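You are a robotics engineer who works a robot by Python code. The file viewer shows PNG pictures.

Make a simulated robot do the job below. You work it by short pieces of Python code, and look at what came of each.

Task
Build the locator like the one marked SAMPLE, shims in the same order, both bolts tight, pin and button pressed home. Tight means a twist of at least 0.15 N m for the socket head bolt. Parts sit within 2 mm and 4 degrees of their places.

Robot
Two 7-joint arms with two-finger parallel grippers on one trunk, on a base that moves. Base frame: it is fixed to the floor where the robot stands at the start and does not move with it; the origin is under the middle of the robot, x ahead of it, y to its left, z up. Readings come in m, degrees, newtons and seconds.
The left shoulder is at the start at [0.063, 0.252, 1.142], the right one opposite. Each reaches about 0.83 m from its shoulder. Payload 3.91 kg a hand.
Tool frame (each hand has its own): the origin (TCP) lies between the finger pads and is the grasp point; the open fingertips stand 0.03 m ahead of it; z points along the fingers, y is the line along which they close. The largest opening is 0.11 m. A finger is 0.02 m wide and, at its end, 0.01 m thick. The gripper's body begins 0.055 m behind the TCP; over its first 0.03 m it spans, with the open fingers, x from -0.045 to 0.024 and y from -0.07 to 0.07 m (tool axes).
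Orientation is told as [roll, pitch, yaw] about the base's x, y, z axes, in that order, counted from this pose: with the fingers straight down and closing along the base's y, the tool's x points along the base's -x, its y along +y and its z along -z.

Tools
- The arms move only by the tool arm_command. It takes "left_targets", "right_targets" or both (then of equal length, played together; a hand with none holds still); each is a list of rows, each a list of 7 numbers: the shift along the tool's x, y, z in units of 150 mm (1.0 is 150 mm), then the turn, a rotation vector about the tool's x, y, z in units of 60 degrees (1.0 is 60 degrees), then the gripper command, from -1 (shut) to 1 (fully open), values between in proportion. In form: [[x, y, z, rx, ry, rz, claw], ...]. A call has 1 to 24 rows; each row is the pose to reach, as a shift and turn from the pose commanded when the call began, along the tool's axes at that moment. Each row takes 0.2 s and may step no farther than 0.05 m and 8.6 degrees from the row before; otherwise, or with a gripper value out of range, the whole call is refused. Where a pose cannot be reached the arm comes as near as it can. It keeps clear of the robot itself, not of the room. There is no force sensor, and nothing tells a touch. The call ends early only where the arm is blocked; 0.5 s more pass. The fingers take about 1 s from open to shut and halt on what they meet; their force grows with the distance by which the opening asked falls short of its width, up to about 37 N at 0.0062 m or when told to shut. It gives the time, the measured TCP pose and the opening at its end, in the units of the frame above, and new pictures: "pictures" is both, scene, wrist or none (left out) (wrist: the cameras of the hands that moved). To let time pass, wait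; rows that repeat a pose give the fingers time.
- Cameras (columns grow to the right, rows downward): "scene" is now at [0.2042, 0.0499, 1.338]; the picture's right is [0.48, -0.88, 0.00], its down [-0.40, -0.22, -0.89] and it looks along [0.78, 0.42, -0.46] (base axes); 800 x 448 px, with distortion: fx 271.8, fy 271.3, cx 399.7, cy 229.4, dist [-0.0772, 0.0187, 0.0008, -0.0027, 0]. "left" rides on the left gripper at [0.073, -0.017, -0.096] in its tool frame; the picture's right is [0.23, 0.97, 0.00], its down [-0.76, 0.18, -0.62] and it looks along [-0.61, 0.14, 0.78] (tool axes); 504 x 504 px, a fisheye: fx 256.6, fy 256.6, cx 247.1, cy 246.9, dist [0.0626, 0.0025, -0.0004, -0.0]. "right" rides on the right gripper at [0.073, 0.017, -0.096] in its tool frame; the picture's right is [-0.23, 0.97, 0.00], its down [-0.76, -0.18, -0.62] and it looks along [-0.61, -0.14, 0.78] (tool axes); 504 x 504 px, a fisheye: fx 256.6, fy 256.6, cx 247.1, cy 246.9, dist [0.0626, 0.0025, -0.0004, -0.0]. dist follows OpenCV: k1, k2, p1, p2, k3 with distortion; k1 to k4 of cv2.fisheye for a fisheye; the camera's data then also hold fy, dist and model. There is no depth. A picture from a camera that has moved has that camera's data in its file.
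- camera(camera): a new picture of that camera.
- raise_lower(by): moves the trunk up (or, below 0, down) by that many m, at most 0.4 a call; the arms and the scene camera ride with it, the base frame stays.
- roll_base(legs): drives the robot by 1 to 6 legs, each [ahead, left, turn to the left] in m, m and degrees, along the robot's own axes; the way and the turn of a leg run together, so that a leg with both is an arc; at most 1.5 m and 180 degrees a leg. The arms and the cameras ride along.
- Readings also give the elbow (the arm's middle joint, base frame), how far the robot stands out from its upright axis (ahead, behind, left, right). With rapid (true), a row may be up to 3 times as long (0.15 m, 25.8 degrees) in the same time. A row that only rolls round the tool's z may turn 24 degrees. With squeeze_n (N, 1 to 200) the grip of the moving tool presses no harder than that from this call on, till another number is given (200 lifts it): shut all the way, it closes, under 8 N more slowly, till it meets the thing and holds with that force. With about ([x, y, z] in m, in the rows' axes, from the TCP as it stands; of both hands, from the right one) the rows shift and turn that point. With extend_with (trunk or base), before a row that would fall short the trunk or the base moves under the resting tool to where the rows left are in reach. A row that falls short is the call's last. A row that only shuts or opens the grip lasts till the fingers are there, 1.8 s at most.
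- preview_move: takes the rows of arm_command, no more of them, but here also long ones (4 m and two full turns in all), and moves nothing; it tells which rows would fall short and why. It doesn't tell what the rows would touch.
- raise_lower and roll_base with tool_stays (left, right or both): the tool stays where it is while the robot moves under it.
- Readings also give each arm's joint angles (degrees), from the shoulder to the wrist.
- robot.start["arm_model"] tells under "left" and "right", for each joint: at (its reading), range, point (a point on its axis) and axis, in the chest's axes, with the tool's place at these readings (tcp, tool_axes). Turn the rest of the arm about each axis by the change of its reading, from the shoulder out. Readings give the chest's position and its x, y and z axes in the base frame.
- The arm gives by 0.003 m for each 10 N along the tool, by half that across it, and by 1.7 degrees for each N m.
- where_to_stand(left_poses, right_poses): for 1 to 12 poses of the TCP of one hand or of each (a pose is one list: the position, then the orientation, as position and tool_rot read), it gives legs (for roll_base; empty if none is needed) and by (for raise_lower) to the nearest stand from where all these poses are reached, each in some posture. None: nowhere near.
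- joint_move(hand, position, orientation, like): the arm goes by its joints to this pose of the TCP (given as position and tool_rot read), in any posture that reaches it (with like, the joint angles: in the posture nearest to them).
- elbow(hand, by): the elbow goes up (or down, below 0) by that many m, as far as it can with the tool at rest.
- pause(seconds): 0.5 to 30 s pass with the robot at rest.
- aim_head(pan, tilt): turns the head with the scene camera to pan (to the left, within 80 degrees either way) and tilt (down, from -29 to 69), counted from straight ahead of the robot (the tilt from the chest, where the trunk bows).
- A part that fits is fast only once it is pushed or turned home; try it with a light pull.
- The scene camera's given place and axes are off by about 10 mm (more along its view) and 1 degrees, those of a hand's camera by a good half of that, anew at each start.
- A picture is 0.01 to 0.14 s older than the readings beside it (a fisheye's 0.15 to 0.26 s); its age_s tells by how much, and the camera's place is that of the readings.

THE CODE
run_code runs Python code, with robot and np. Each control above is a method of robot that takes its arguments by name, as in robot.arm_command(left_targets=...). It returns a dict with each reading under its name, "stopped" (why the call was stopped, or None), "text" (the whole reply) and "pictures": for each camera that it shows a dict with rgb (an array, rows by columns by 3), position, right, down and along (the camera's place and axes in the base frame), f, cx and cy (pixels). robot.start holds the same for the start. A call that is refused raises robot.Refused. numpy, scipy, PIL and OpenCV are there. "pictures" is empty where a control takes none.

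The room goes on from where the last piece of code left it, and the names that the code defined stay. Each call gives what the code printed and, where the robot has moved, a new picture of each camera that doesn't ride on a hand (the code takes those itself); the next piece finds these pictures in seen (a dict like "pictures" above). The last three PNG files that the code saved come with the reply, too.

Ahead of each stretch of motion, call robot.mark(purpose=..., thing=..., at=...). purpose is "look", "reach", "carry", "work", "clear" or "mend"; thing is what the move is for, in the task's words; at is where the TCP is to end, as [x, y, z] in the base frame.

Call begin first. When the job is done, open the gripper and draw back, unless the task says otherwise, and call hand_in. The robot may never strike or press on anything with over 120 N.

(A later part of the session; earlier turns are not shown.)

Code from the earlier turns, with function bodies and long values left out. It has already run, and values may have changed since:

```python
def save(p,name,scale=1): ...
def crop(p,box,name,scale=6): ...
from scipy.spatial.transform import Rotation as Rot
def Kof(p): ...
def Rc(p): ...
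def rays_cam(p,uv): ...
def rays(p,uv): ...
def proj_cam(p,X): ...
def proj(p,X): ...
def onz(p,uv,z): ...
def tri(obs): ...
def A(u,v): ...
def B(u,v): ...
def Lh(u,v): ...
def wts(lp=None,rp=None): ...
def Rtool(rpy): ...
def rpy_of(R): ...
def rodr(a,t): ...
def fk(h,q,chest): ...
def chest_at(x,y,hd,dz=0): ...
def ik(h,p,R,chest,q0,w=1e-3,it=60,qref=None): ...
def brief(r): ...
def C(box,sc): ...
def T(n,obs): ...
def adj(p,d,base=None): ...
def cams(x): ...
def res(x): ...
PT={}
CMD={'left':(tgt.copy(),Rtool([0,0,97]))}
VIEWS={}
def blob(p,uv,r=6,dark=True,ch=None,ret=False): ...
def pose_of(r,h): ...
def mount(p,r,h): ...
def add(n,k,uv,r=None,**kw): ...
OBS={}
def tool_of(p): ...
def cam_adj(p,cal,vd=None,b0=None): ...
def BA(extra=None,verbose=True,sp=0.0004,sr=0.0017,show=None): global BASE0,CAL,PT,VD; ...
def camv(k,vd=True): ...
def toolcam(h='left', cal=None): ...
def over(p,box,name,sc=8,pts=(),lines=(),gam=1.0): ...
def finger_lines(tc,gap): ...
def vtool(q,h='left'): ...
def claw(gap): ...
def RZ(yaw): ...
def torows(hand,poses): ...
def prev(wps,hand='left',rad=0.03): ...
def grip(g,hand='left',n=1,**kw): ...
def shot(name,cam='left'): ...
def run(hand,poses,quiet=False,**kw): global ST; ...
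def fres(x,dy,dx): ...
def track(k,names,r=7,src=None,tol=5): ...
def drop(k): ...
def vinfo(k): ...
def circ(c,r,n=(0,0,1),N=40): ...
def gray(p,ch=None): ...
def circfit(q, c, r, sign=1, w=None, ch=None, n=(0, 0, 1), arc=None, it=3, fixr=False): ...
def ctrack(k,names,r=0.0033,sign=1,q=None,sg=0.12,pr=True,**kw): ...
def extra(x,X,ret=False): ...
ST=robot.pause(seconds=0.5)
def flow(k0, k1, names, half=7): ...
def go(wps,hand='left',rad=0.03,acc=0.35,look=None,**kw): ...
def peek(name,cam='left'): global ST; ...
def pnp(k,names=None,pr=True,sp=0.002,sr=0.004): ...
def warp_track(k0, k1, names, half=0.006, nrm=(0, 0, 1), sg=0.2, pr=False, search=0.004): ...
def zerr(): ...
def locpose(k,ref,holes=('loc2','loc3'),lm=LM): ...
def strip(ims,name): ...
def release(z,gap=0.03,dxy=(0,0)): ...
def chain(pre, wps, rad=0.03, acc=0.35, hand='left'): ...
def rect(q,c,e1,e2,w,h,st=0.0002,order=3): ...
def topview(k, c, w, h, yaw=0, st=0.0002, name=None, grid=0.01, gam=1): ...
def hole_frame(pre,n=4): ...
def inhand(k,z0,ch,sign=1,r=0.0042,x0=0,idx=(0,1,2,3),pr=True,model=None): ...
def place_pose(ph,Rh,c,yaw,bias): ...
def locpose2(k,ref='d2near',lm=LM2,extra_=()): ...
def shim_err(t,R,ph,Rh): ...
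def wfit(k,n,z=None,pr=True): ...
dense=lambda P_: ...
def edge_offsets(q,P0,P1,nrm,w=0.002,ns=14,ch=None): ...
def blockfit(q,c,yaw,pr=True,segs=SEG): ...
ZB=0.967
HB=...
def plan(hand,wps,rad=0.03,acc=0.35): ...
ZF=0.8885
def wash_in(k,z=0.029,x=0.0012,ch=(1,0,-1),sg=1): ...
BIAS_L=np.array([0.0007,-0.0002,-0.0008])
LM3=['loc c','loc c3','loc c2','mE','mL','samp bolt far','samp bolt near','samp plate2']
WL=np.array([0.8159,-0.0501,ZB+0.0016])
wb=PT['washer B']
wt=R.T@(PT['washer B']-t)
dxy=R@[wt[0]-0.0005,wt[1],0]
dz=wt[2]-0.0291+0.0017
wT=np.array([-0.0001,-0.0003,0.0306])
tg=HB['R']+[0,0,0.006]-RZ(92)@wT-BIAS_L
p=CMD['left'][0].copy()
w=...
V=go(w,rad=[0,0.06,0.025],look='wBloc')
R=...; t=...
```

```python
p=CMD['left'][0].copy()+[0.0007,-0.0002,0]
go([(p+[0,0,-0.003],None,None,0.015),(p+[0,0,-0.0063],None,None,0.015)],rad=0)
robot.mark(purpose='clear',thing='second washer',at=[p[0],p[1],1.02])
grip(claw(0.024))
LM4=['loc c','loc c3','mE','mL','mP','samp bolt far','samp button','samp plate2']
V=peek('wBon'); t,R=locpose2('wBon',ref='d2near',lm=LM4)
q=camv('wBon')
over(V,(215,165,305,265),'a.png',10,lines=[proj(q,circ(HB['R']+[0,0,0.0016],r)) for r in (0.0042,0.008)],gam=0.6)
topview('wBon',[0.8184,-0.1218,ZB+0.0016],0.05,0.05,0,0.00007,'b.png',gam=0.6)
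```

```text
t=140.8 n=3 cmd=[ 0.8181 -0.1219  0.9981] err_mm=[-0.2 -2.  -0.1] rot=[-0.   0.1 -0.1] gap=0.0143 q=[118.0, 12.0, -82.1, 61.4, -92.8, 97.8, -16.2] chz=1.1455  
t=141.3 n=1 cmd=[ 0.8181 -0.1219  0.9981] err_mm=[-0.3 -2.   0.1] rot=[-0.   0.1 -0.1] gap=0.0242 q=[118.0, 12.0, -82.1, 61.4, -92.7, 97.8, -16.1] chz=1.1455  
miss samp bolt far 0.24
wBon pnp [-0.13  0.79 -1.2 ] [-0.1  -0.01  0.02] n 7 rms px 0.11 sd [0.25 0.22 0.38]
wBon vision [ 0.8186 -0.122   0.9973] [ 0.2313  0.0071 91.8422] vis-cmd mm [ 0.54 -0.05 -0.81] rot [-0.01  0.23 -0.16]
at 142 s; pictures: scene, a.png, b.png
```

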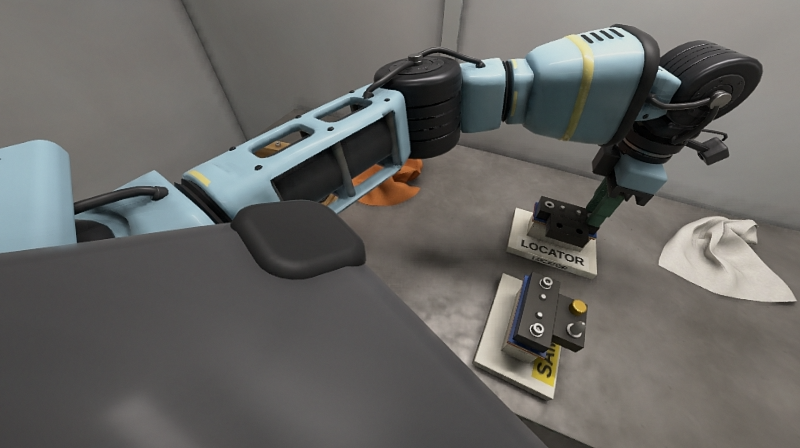

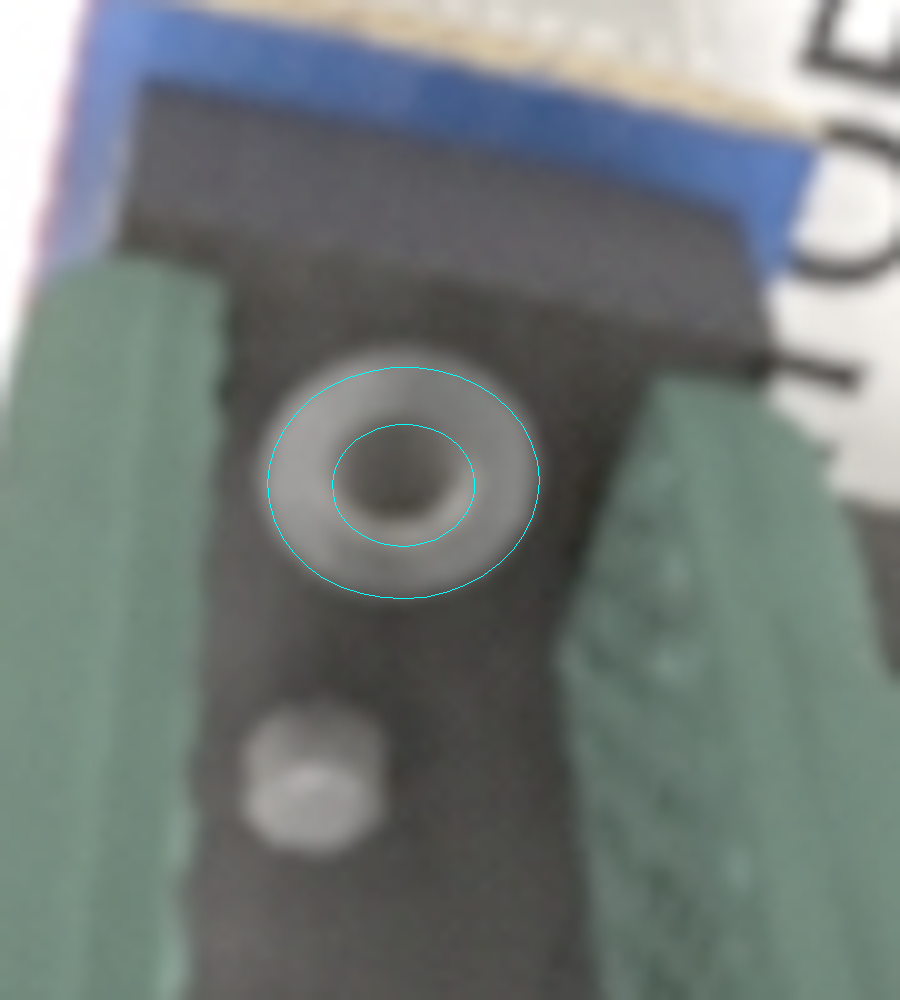

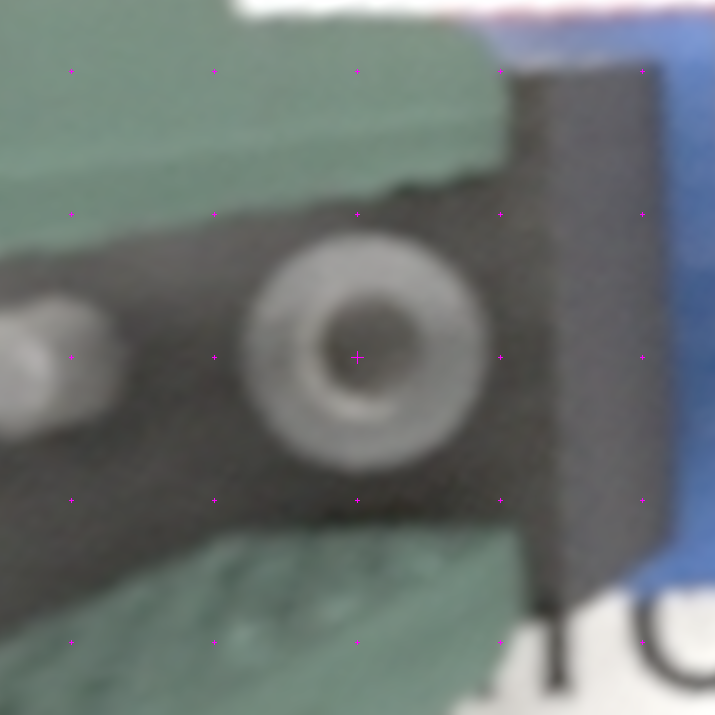

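```python
WR=np.array([0.8187,-0.1219,ZB+0.0016])
p=CMD['left'][0].copy(); b1=PT['bolt1']
tg=np.array([b1[0],b1[1],b1[2]-0.0068+0.0305])-[0.0006,-0.0002,-0.0008]
robot.mark(purpose='reach',thing='first bolt',at=list(tg))
w=[([p[0],p[1],1.045],None,None,0.12),([tg[0],tg[1],1.025],RZ(97),None,0.23),(tg+[0,0,0.006],None,None,0.08)]
prev(w,rad=[0.02,0.03])
V=go(w,rad=[0.02,0.03],look='b1hi')
ctrack('b1hi',['green0','green1'],r=0.0043,ch=(-1,1,0),sg=0.15)
ctrack('b1hi',['dowel1 base','dowel2 base'],r=0.0042,sg=0.12)
pnp('b1hi',sp=0.001,sr=0.002); t,R=vinfo('b1hi'); print('bolt in tool',R.T@(PT['bolt1']-t))
q=camv('b1hi'); save(V,'a.png',1.6)
over(V,(215,165,305,290),'b.png',10,lines=[proj(q,circ(PT[n]-[0,0,z],0.0065)) for n in ('bolt1','bolt2') for z in (0,0.008)])
```

```text
23 rows
every row is in reach
t=146.9 n=23 cmd=[0.8002 0.5659 0.9627] err_mm=[ 0.1 -0.  -0.7] rot=[-0.09 -0.11  0.  ] gap=0.0242 q=[105.2, 97.6, -76.7, 79.5, -88.7, 91.5, -78.3] chz=1.142  
b1hi green0 shift mm [-0.3   0.58  0.  ] dia 8.86 res 0.17
b1hi green1 shift mm [0.12 0.14 0.  ] dia 7.77 res 0.16
b1hi dowel1 base shift mm [0.22 0.32 0.  ] dia 8.7 res 0.03
b1hi dowel2 base shift mm [0.24 0.4  0.  ] dia 8.61 res 0.04
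b1hi pnp [-0.26 -0.38 -0.24] [ 0.03 -0.01 -0.01] n 4 rms px 0.15 sd [0.1  0.13 0.27]
b1hi vision [0.8013 0.565  0.9617] [-0.2654  0.0198 96.8563] vis-cmd mm [ 1.04 -0.9  -0.93] rot [ 0.01 -0.27 -0.14]
bolt in tool [-0.0008  0.0005  0.0296]
at 147 s; pictures: scene, a.png, b.png
```

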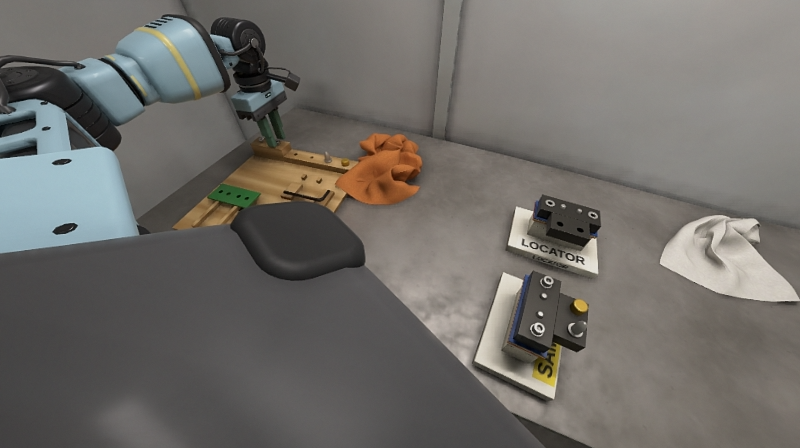

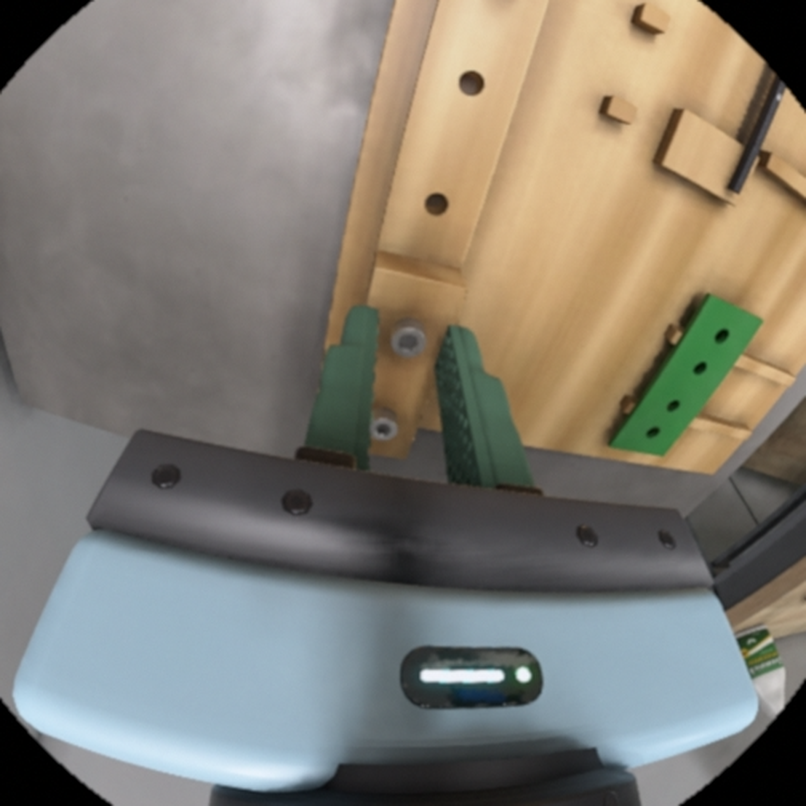

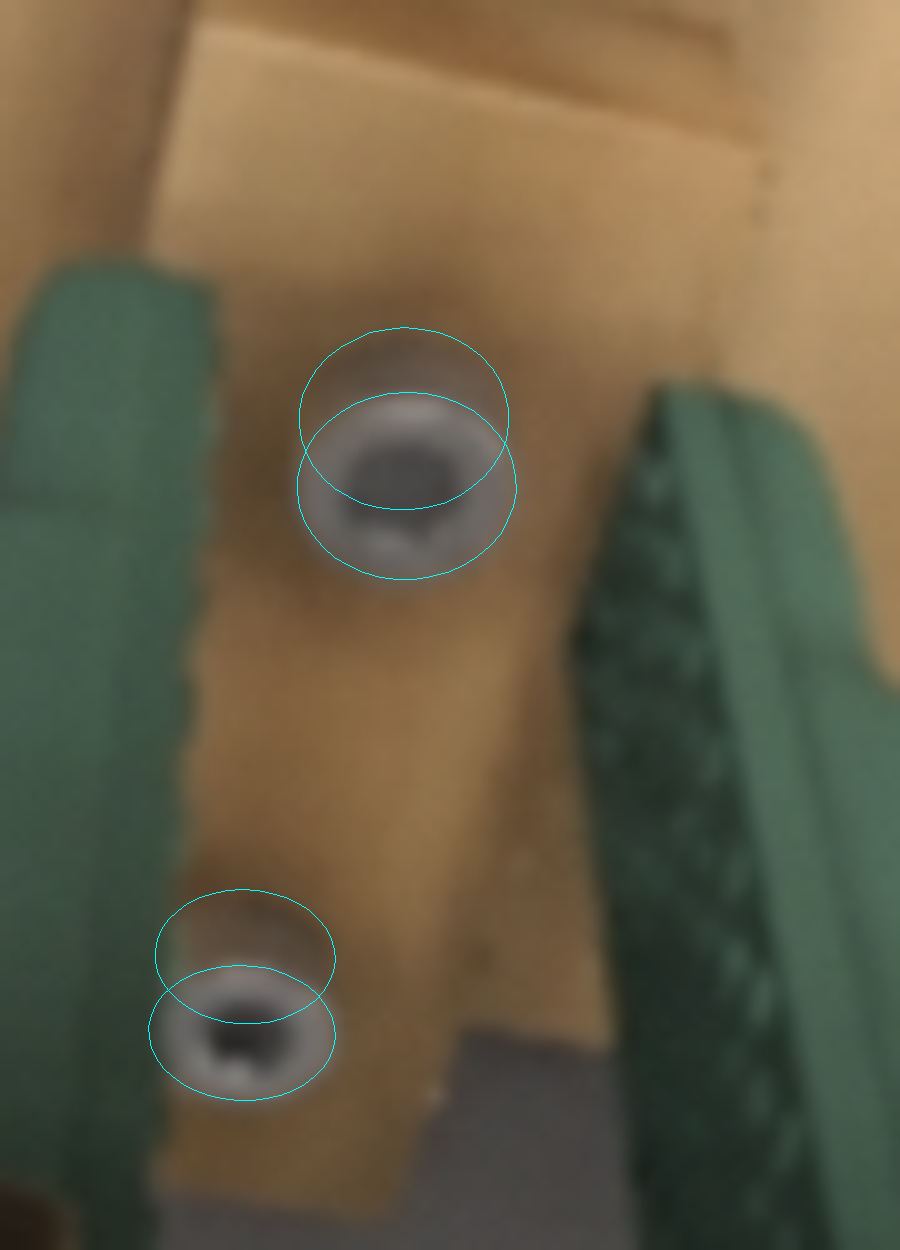

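```python
p=CMD['left'][0].copy()
go([(p+R@[-0.0008,0.0006,0]-[0,0,0.0061],None,None,0.03)])
grip(-1,squeeze_n=200)
V=peek('b1g'); print(ST['left_finger_gap'])
ctrack('b1g',['green0','green1'],r=0.0043,ch=(-1,1,0),sg=0.15,pr=False); ctrack('b1g',['dowel1 base','dowel2 base'],r=0.0042,sg=0.12,pr=False)
pnp('b1g',sp=0.001,sr=0.002); t,R=vinfo('b1g'); bT=R.T@(PT['bolt1']-t); print('bolt in tool',bT,'axis',R.T@[0,0,-1])
tc=toolcam()
over(V,(225,175,295,245),'a.png',12,lines=[proj(tc,circ(bT,r)) for r in (0.0065,0.0033)],gam=0.6)
tg=np.array([WL[0],WL[1],WL[2]+0.008+0.0236+0.008+0.04])-BIAS_L
robot.mark(purpose='carry',thing='first bolt',at=[tg[0],tg[1],1.008])
p=CMD['left'][0].copy()
w=[(p+[0,0,0.05],None,None,0.06),(p+[0,0,0.11],None,None,0.12),([tg[0],tg[1],1.075],RZ(92),None,0.22),(tg,None,None,0.07)]
prev(w,rad=[0,0.04,0.015])
```

```text
t=148.0 n=2 cmd=[0.7995 0.5666 0.9566] err_mm=[ 0.7 -0.7  0.2] rot=[-0.09 -0.11  0.  ] gap=0.0242 q=[104.6, 97.7, -77.3, 79.4, -88.4, 90.4, -78.4] chz=1.142  
t=148.6 n=1 cmd=[0.7995 0.5666 0.9566] err_mm=[ 0.7 -0.7  0.3] rot=[-0.09 -0.11  0.  ] gap=0.0123 q=[104.6, 97.7, -77.3, 79.4, -88.4, 90.4, -78.4] chz=1.142  
0.0123
b1g pnp [ 0.67 -0.76  0.35] [ 0.03  0.02 -0.13] n 4 rms px 0.11 sd [0.08 0.12 0.26]
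b1g vision [0.8011 0.5659 0.9556] [-0.2551  0.1106 96.8076] vis-cmd mm [ 1.52 -0.7  -0.96] rot [-0.08 -0.27 -0.19]
bolt in tool [0.0002 0.0004 0.0234] axis [-0.0019  0.0045  1.    ]
24 rows
every row is in reach
at 149 s; pictures: scene, a.png
```

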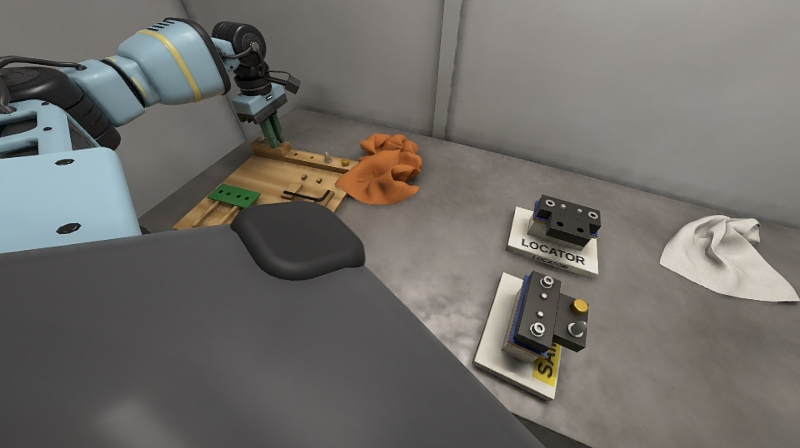

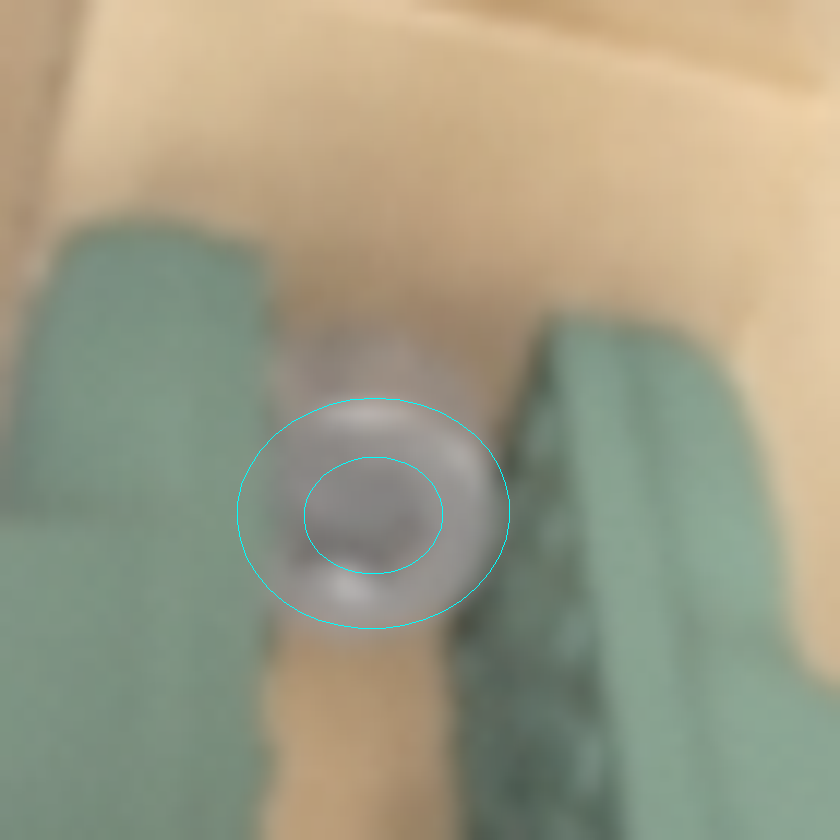

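```python
V=go(w,rad=[0,0.04,0.015],look='b1loc')
t,R=locpose2('b1loc',ref='d1loc2',lm=LM3)
S8=shot('S8','scene')
for n,uv in [('samp bolt far',None)]: pass
warp_track('S4','S8',['samp bolt far','loc c','loc c1','loc c2','loc c3','samp plate2'],half=0.012,search=0.006); pnp('S8')
bT=np.array([-0.0001,-0.0003,0.0234]); ax=np.array([-0.001,0.0,1])
tc=toolcam(); q=camv('b1loc')
over(V,(225,140,295,245),'a.png',11,lines=[proj(tc,circ(bT,0.0065))]+[proj(tc,circ(bT+ax*l,0.004)) for l in (0.043,0.048)]+[proj(q,circ(WL,0.0042))],gam=0.7)
q=camv('S8'); over(S8,(530,175,580,220),'b.png',22,pts=proj(q,[t+R@(bT+ax*l) for l in (0.028,0.038,0.043,0.048)]+[WL]),gam=0.7)
```

```text
t=154.3 n=24 cmd=[ 0.8152 -0.0499  1.049 ] err_mm=[0.7 0.4 0.1] rot=[ 0.01 -0.2   0.  ] gap=0.0123 q=[124.6, 24.8, -83.9, 75.8, -85.7, 100.7, -13.6] chz=1.1419  
b1loc pnp [ 0.18  0.77 -0.49] [-0.11  0.12 -0.08] n 8 rms px 0.16 sd [0.32 0.36 0.28]
b1loc vision [ 0.8161 -0.0498  1.048 ] [-0.0122 -0.0914 91.8726] vis-cmd mm [ 0.92  0.08 -0.97] rot [ 0.09 -0.01 -0.13]
miss loc c3 0.03
S8 pnp [ 0.38  0.2  -1.08] [ 0.05  0.01 -0.07] n 5 rms px 0.17 sd [0.8  0.88 1.16]
at 155 s; pictures: scene, a.png, b.png
```

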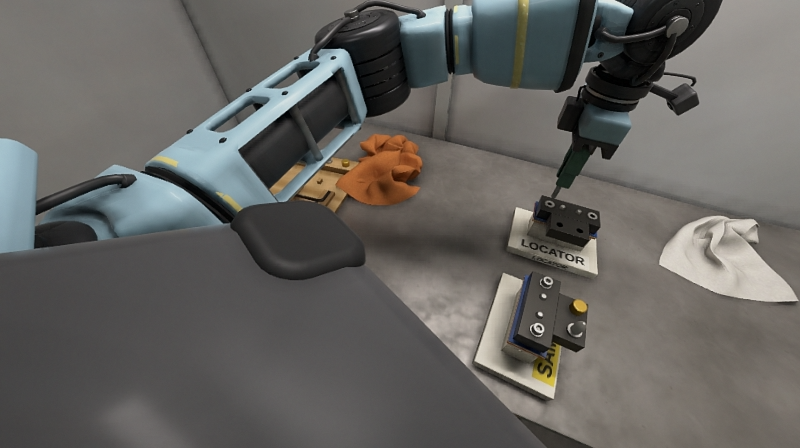

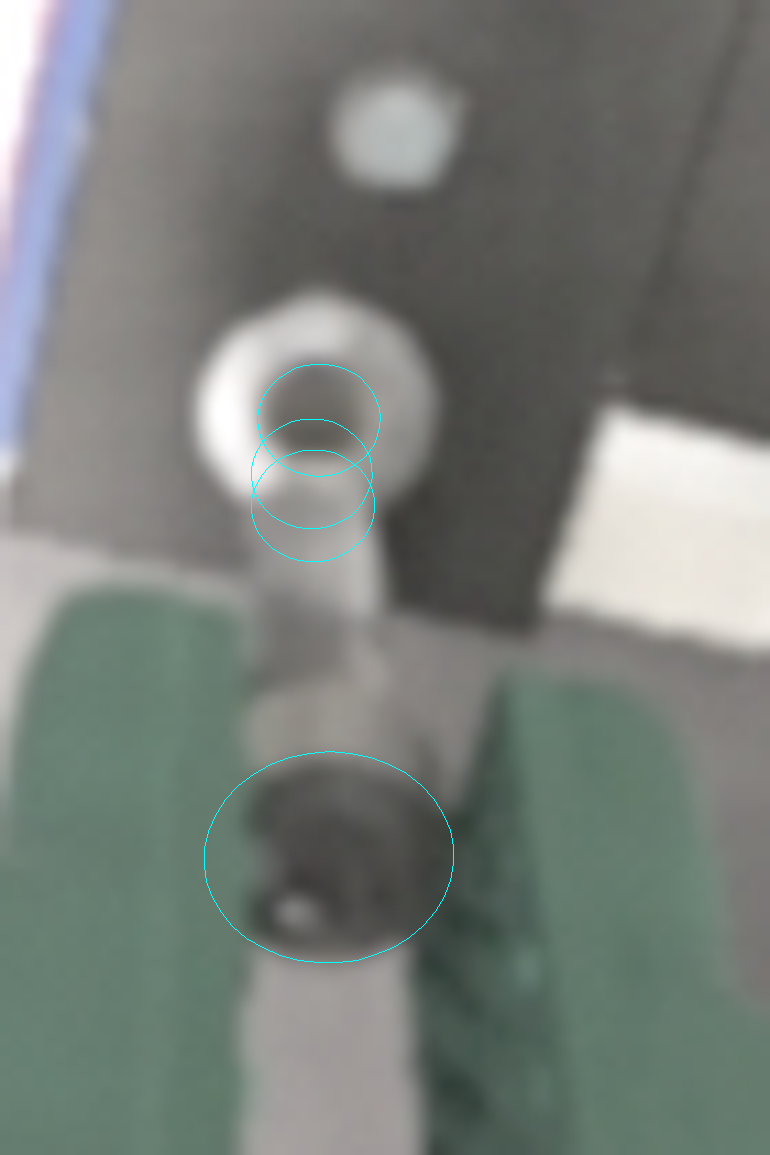

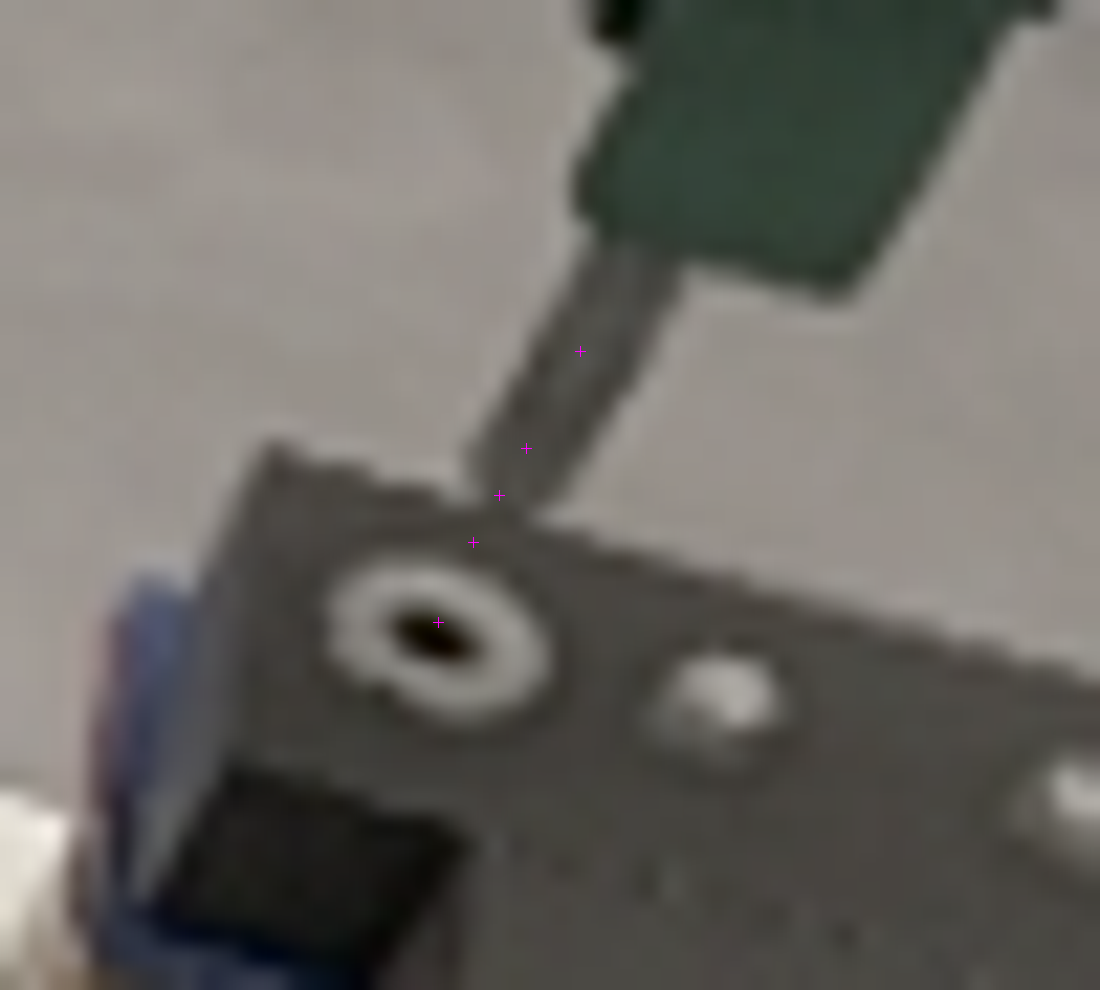

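```python
tipT=np.array([-0.0001,0.0,0.0664]); e=WL-(t+R@tipT); print(e)
p=CMD['left'][0]+[e[0],e[1],0]
go([(p-[0,0,0.009],None,None,0.04),(p-[0,0,0.019],None,None,0.015)],rad=0)
print(zerr())
if zerr()<0.0018:
    go([([p[0],p[1],1.011],None,None,0.025)])
    print(zerr())
    if zerr()<0.0018: go([([p[0],p[1],1.003],None,None,0.012)])
V=peek('b1in'); t,R=locpose2('b1in',ref='d1near',lm=LM3); print('tip',t+R@tipT-PT['loc0'])
over(V,(215,150,305,245),'a.png',11,lines=[proj(tc,circ(bT,0.0065))]+[proj(camv('b1in'),circ(WL,0.008))],gam=0.7)
```

```text
[-0.0002 -0.0005 -0.013 ]
t=156.1 n=5 cmd=[ 0.815  -0.0504  1.03  ] err_mm=[ 0.  -1.  -0.1] rot=[ 0.01 -0.2  -0.1 ] gap=0.0123 q=[122.9, 25.2, -84.5, 76.9, -86.7, 99.1, -13.2] chz=1.1419  
-9.999999999998899e-05
t=157.2 n=4 cmd=[ 0.815  -0.0504  1.011 ] err_mm=[ 1.2 -0.6 -0.4] rot=[ 0.11 -0.2  -0.  ] gap=0.0123 q=[121.2, 25.6, -85.1, 77.8, -87.9, 97.3, -12.9] chz=1.1419  
-0.00039999999999995595
t=158.2 n=4 cmd=[ 0.815  -0.0504  1.003 ] err_mm=[-0.6 -0.3  1.2] rot=[ 0.1 -0.1 -0.1] gap=0.0123 q=[120.6, 25.7, -85.3, 77.9, -88.2, 96.9, -12.9] chz=1.142  
b1in pnp [0.1  0.45 0.11] [ 0.1  -0.12 -0.01] n 8 rms px 0.1 sd [0.2  0.22 0.2 ]
b1in vision [ 0.8155 -0.0506  1.0043] [-0.1238 -0.1265 91.8272] vis-cmd mm [ 0.5  -0.2   1.25] rot [ 0.13 -0.12 -0.17]
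tip [-0.0001  0.0001 -0.0014]
at 159 s; pictures: scene, a.png
```

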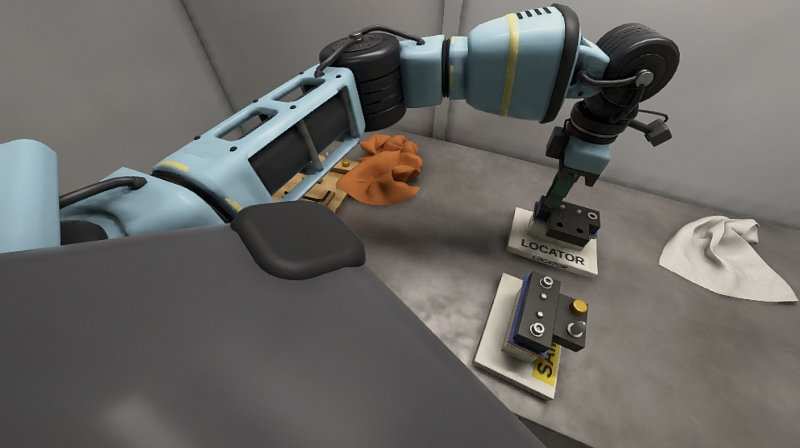

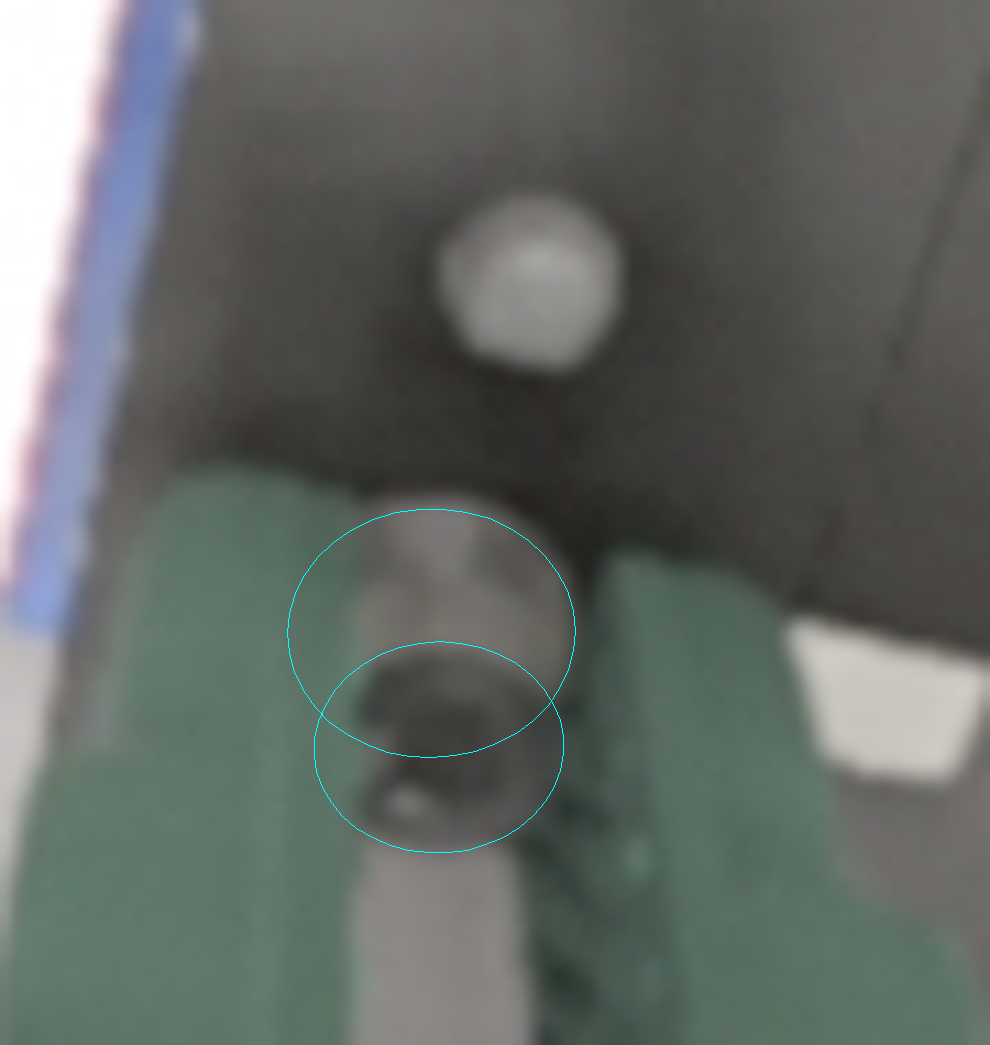

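```python
def yaw_of(hand='left'): return rpy_of(CMD[hand][1])[2]
YAW=[92.0]
def roll_rows(y1,g,step=23.5,p=None):
    y0=YAW[0]; d=y1-y0; prof=[]
    # ease in and out
    n=int(np.ceil(abs(d)/step+1.0)); wts=np.ones(n); wts[0]=wts[-1]=0.5 if n>2 else 1
    ys=y0+d*np.cumsum(wts)/wts.sum(); YAW[0]=y1
    p=CMD['left'][0] if p is None else p
    return [(p.copy(),RZ(y),g) for y in ys]
def torows(hand,poses):
    p0,R0_=CMD[hand]; rows=[]; last=np.zeros(3)
    for p,R,g in poses:
        rv=np.degrees(Rot.from_matrix(R0_.T@R).as_rotvec()); a=np.linalg.norm(rv)
        if a>1e-6:
            c=[rv*(1+360*k/a) for k in (-1,0,1)]; rv=c[int(np.argmin([np.linalg.norm(x-last) for x in c]))]
        last=rv
        rows.append([float(v) for v in np.round(np.r_[R0_.T@(p-p0)/0.15,rv/60,np.clip(g,-1,1)],7)])
    return rows
robot.mark(purpose='work',thing='first bolt',at=[float(v) for v in CMD['left'][0]])
ps=roll_rows(-58,-1); print(len(ps),robot.preview_move(left_targets=torows('left',ps))['text'])
run('left',ps); print(ST['text'].split('\n')[-3:])
V=peek('b1t1'); save(V,'a.png',1.6)
t,R=locpose2('b1t1',ref='d1near',lm=['loc c','loc c3','loc c2','loc c1','mE','mL','samp bolt far','samp plate2'])
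```

```text
8 every row is in reach
t=160.7 n=8 cmd=[ 0.815  -0.0504  1.003 ] err_mm=[-0.9  1.1  0.1] rot=[0.08 0.05 0.2 ] gap=0.0123 q=[119.9, 25.7, -83.9, 77.9, -88.9, 97.7, -162.7] chz=1.143  
['chest position: [0.2618, 0.0218, 1.143]', 'chest axes: [[0.8221, -0.3435, -0.4541], [0.3855, 0.9227, -0.0001], [0.4191, -0.1749, 0.8909]]', 'head pan, tilt: [47.9, 50.0]']
miss loc c 0.55
miss loc c3 -0.02
miss loc c1 0.73
miss mL 0.75
miss samp bolt far 0.33
b1t1 pnp [-0.33  0.3   0.26] [-0.05  0.22 -0.2 ] n 3 rms px 0.49 sd [0.54 0.4  0.37]
b1t1 vision [ 0.8163 -0.0495  1.0041] [ -0.3007   0.0669 -58.1452] vis-cmd mm [1.3  0.86 1.14] rot [-0.1   0.29 -0.15]
at 161 s; pictures: scene, a.png
```

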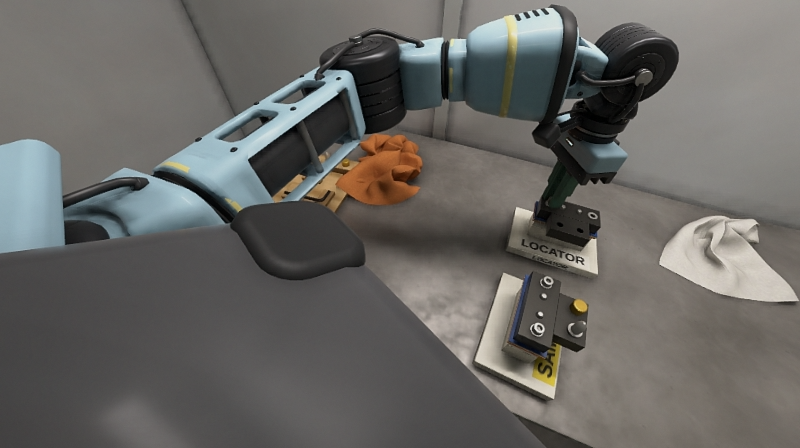

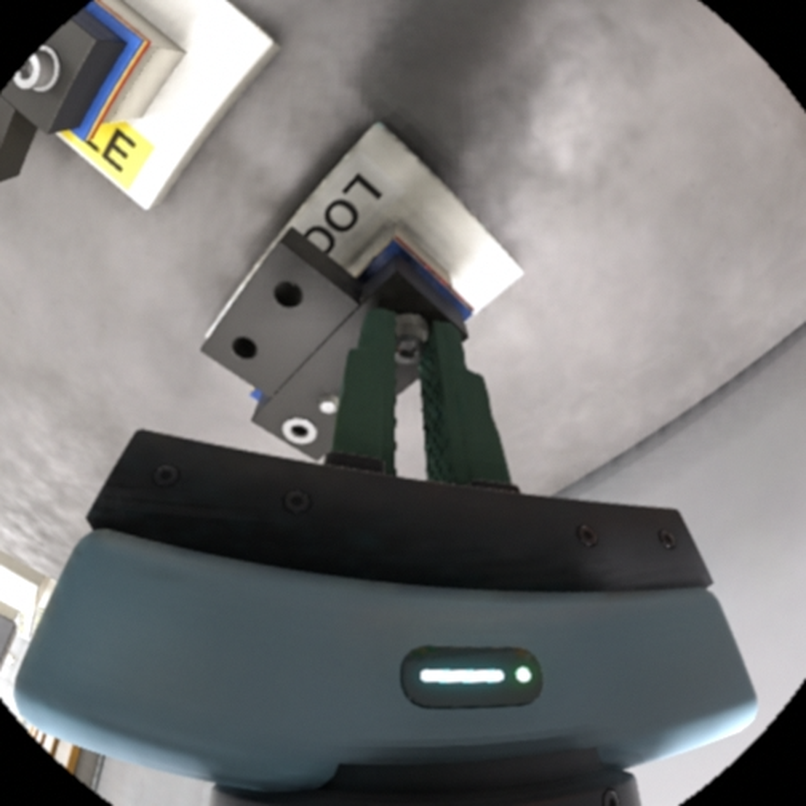

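```python
k='b1t1'
for n in OBS: OBS[n].pop(k,None)
PT['Hpin']=HB['pin'].copy(); PT['Hbut']=HB['but'].copy(); PT['WR']=WR.copy(); PT['WL']=WL.copy()
q=camv('d1loc2'); PT['samp plate3']=onz(camv('wAloc'),np.array([612,200])/1.5,PT['samp plate2'][2])[0]
ctrack(k,['Hpin','Hbut'],r=0.005,sg=0.3)
ctrack(k,['WR'],r=0.008,sign=-1,sg=0.4,w=0.002)
warp_track('d1loc2',k,['O1','loc c2','mE','samp plate2'],pr=True)
q=camv(k); ns=['loc c1','loc c2','O1','samp plate2','mE','samp bolt far','Hpin','Hbut','WR']
over(V,(0,0,340,300),'a.png',5,pts=proj(q,[PT[n] for n in ns]))
pnp(k); vinfo(k)
```

```text
b1t1 Hpin shift mm [-0.18  0.79  0.  ] dia 10.61 res 0.11
b1t1 Hbut shift mm [-0.33  0.67  0.  ] dia 10.24 res 0.07
b1t1 WR shift mm [-0.01 -0.19  0.  ] dia 16.38 res 0.08
O1 [-0.4   0.92  0.  ] 0.99
loc c2 [0.12 0.25 0.  ] 0.98
mE [-0.29  0.43  0.  ] 0.99
samp plate2 [ 0.38 -0.61  0.  ] 0.97
b1t1 pnp [-0.04 -0.47  0.23] [ 0.18  0.3  -0.19] n 7 rms px 0.48 sd [0.2  0.3  0.26]
b1t1 vision [ 0.8166 -0.0503  1.0041] [ -0.2499   0.3045 -58.1313] vis-cmd mm [1.6  0.09 1.11] rot [ 0.13  0.37 -0.13]
at 161 s; pictures: a.png
```

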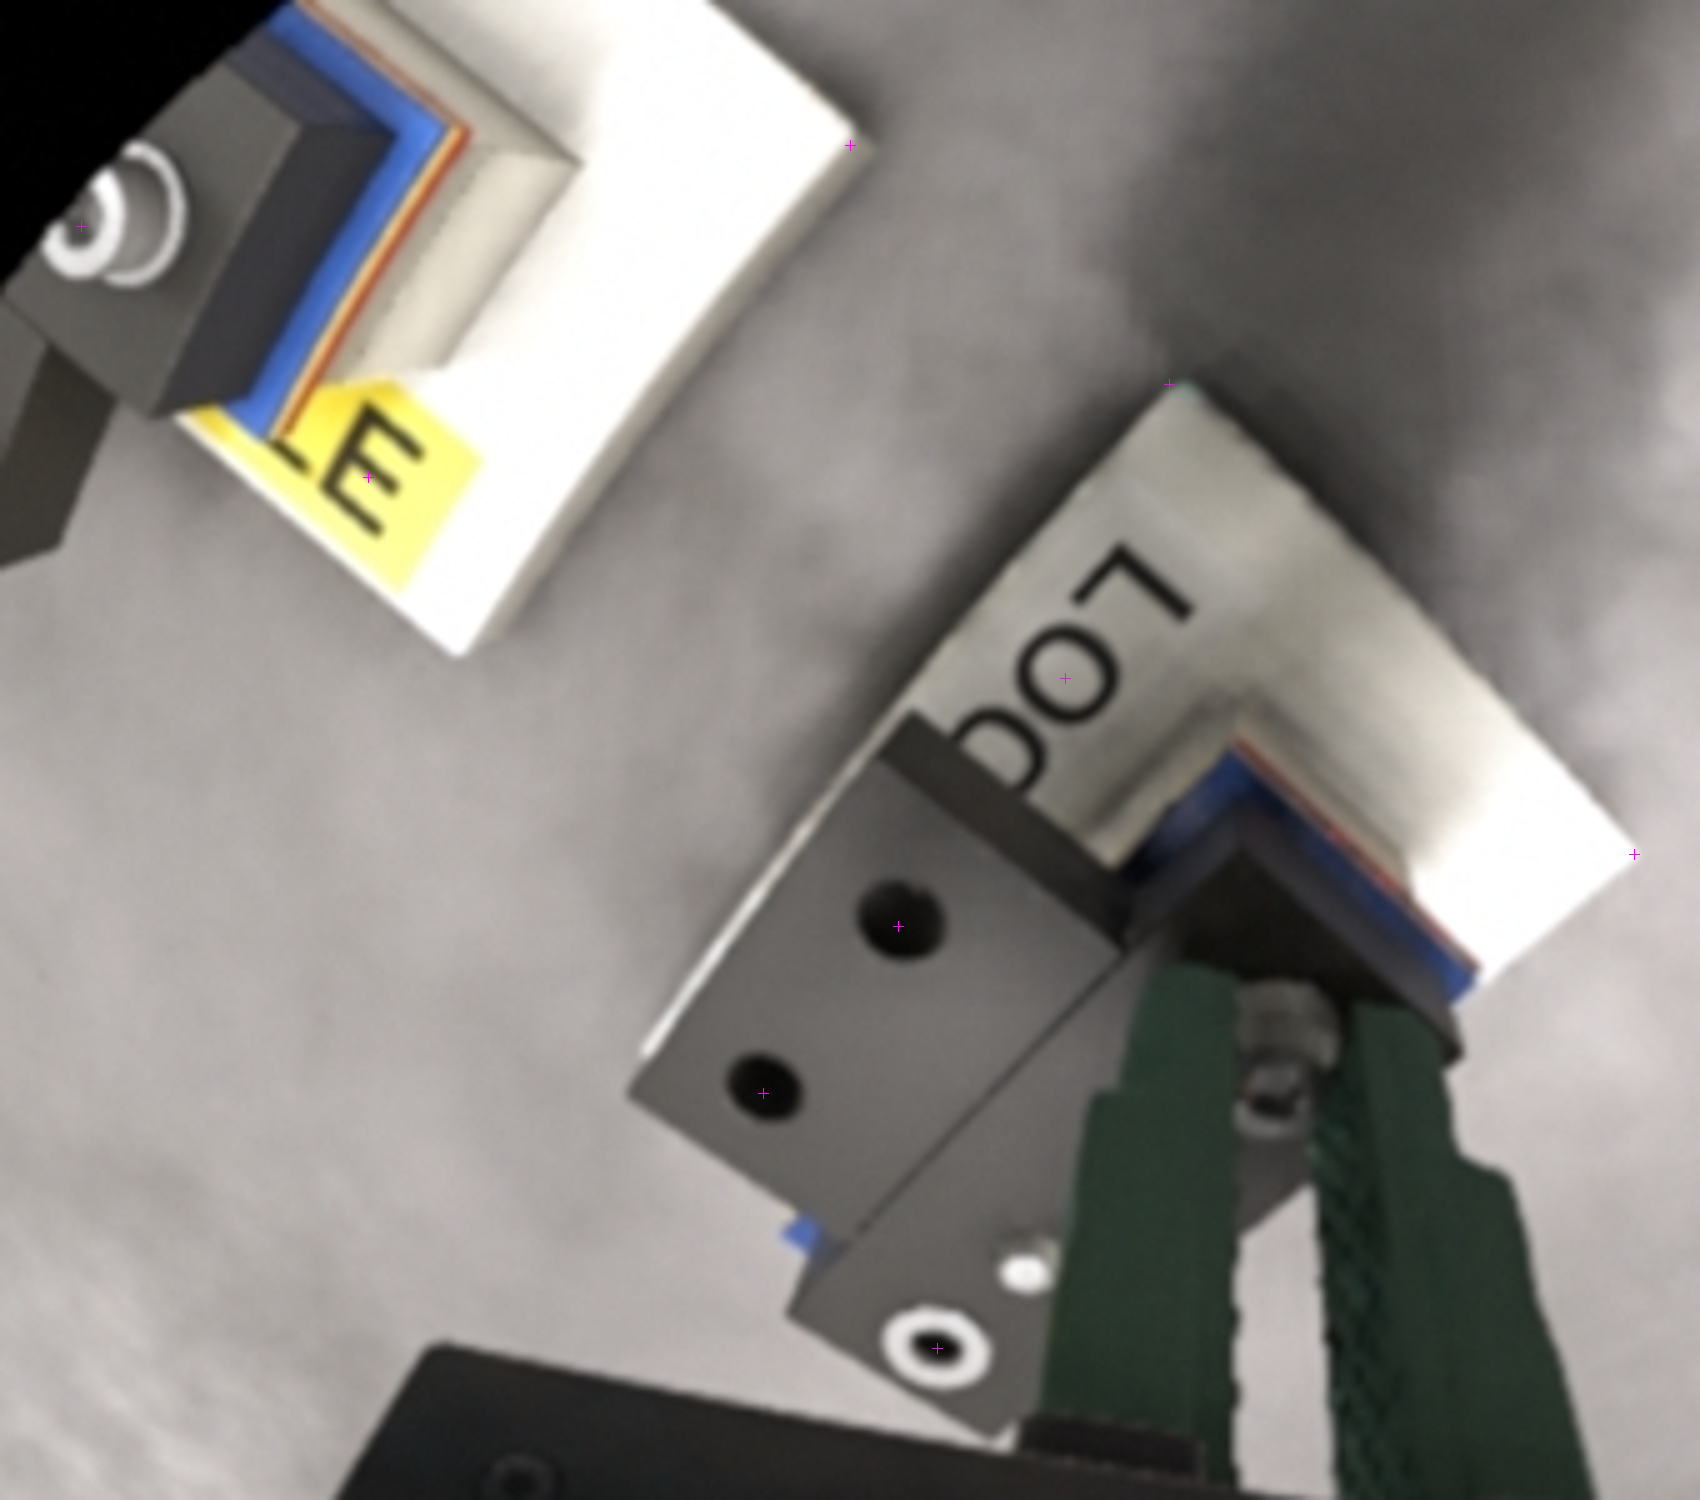

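```python
REFS=['O1','loc c2','mE','samp plate2','Hpin','Hbut','WR']
def endpose(k,ref='b1t1',lm=REFS):
    # pose relative to a reference picture from nearly the same place
    q0=camv(ref); sav={}
    for n in lm:
        sav[n]=PT[n].copy()
        if ref in OBS[n]: PT[n]=onz(q0,OBS[n][ref][0],PT[n][2])[0]
    warp_track(ref,k,lm,half=0.008); pnp(k,lm)
    for n in lm: PT[n]=sav[n]
    return vinfo(k)
def stroke(z_grip,z_end,y_hi=262,y_lo=-58,look=None,gap=0.021):
    p=CMD['left'][0].copy(); p[2]=z_grip; R=CMD['left'][1]
    ps=[(p,R,-1),(p,R,claw(gap))]+roll_rows(y_hi,claw(gap),p=p); ps.append((p,ps[-1][1],-1))
    run('left',ps)
    p2=p.copy(); p2[2]=z_end
    run('left',[(p2,CMD['left'][1],-1)]+roll_rows(y_lo,-1,p=p2))
    if look: return peek(look)
y=YAW[0]; ps=roll_rows(262,-1); YAW[0]=y; print(robot.preview_move(left_targets=torows('left',ps))['text'])
V=stroke(1.0046,1.0028,look='b1t2')
t,R=endpose('b1t2')
strip([over(VIEWS[k],(225,175,295,245),None,12,gam=0.6) for k in ('b1t1','b1t2')],'a.png')
```

```text
every row is in reach
t=165.7 n=18 cmd=[ 0.815  -0.0504  1.0046] err_mm=[0.  0.5 0.7] rot=[-0.03 -0.2   0.2 ] gap=0.0114 q=[124.1, 25.9, -89.1, 78.2, -85.1, 94.9, 157.3] chz=1.1381  
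t=169.4 n=16 cmd=[ 0.815  -0.0504  1.0028] err_mm=[ 0.5 -0.   1.8] rot=[-0.12 -0.19 -0.4 ] gap=0.0115 q=[120.8, 25.8, -84.3, 78.3, -88.6, 97.6, -163.0] chz=1.1395  
b1t2 pnp [0.98 0.68 0.73] [ 0.05  0.29 -0.25] n 7 rms px 0.13 sd [0.14 0.22 0.2 ]
b1t2 vision [ 0.817  -0.0509  1.0032] [ -0.1549   0.0438 -58.6065] vis-cmd mm [ 1.98 -0.52  0.44] rot [-0.04  0.15 -0.61]
at 170 s; pictures: scene, a.png
```

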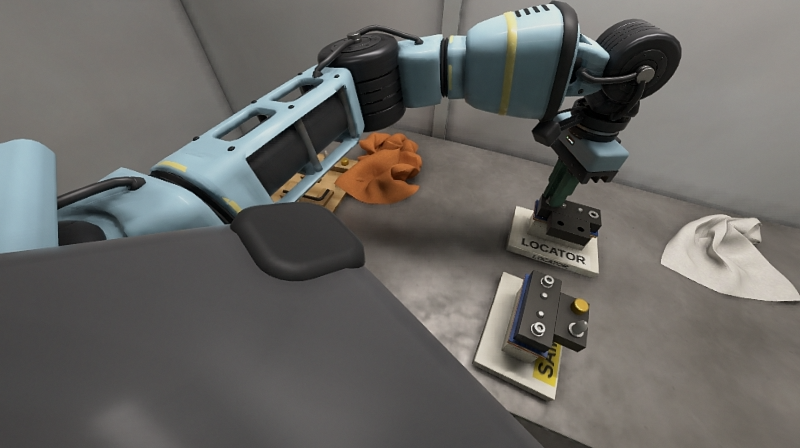

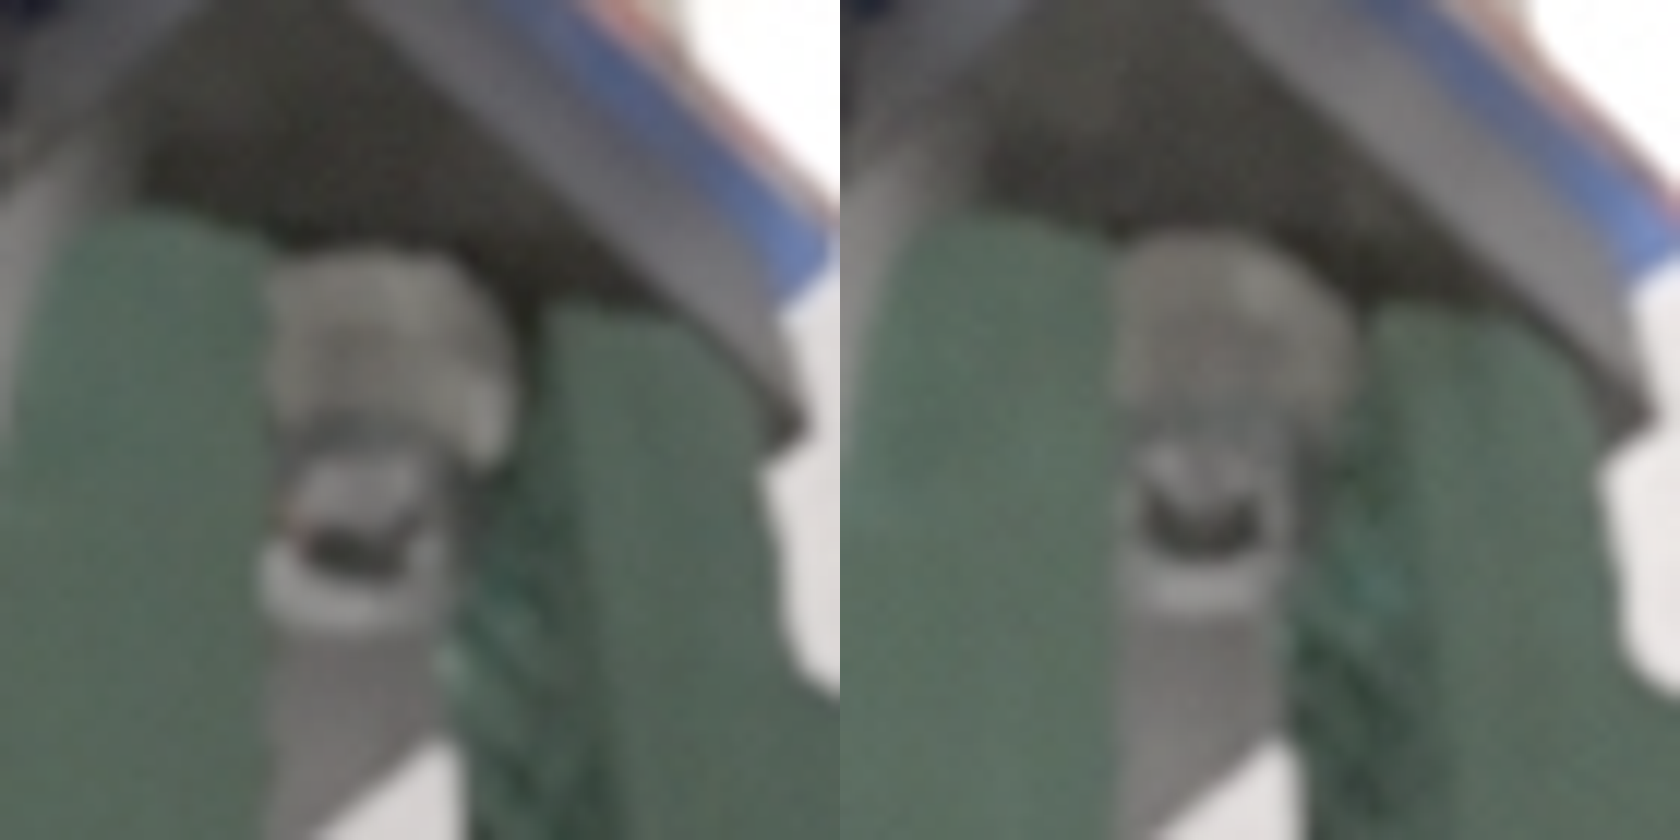

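```python
V=stroke(1.004,1.0028,look='b1t3')
t,R=endpose('b1t3')
def head_z(k,xy,z0,r=0.0063,arc=None):
    # head's top from its far rim, its axis being known
    q=camv(k); best=[]
    return None
strip([over(VIEWS[k],(225,175,295,245),None,9,gam=0.6,lines=[proj(camv(k),circ([0.8159,-0.0502,z],r)) for z,r in ((0.9686,0.008),(0.9766,0.0065))]) for k in ('b1t1','b1t2','b1t3')],'a.png')
```

```text
t=174.3 n=18 cmd=[ 0.815  -0.0504  1.004 ] err_mm=[ 0.7  1.1 -0.1] rot=[-0.27  0.24 -0.  ] gap=0.0114 q=[122.6, 25.9, -88.3, 77.8, -85.6, 94.9, 156.8] chz=1.1436  
t=177.9 n=16 cmd=[ 0.815  -0.0504  1.0028] err_mm=[ 1.3 -0.8  0.6] rot=[-0.19  0.12 -0.3 ] gap=0.0113 q=[120.7, 25.8, -85.0, 78.0, -88.1, 97.0, -163.1] chz=1.1417  
b1t3 pnp [0.1  0.68 0.47] [ 0.08  0.2  -0.17] n 7 rms px 0.05 sd [0.14 0.21 0.18]
b1t3 vision [ 0.8169 -0.0507  1.0034] [ -0.2778   0.0462 -58.4882] vis-cmd mm [ 1.9  -0.32  0.58] rot [-0.11  0.26 -0.49]
at 178 s; pictures: scene, a.png
```

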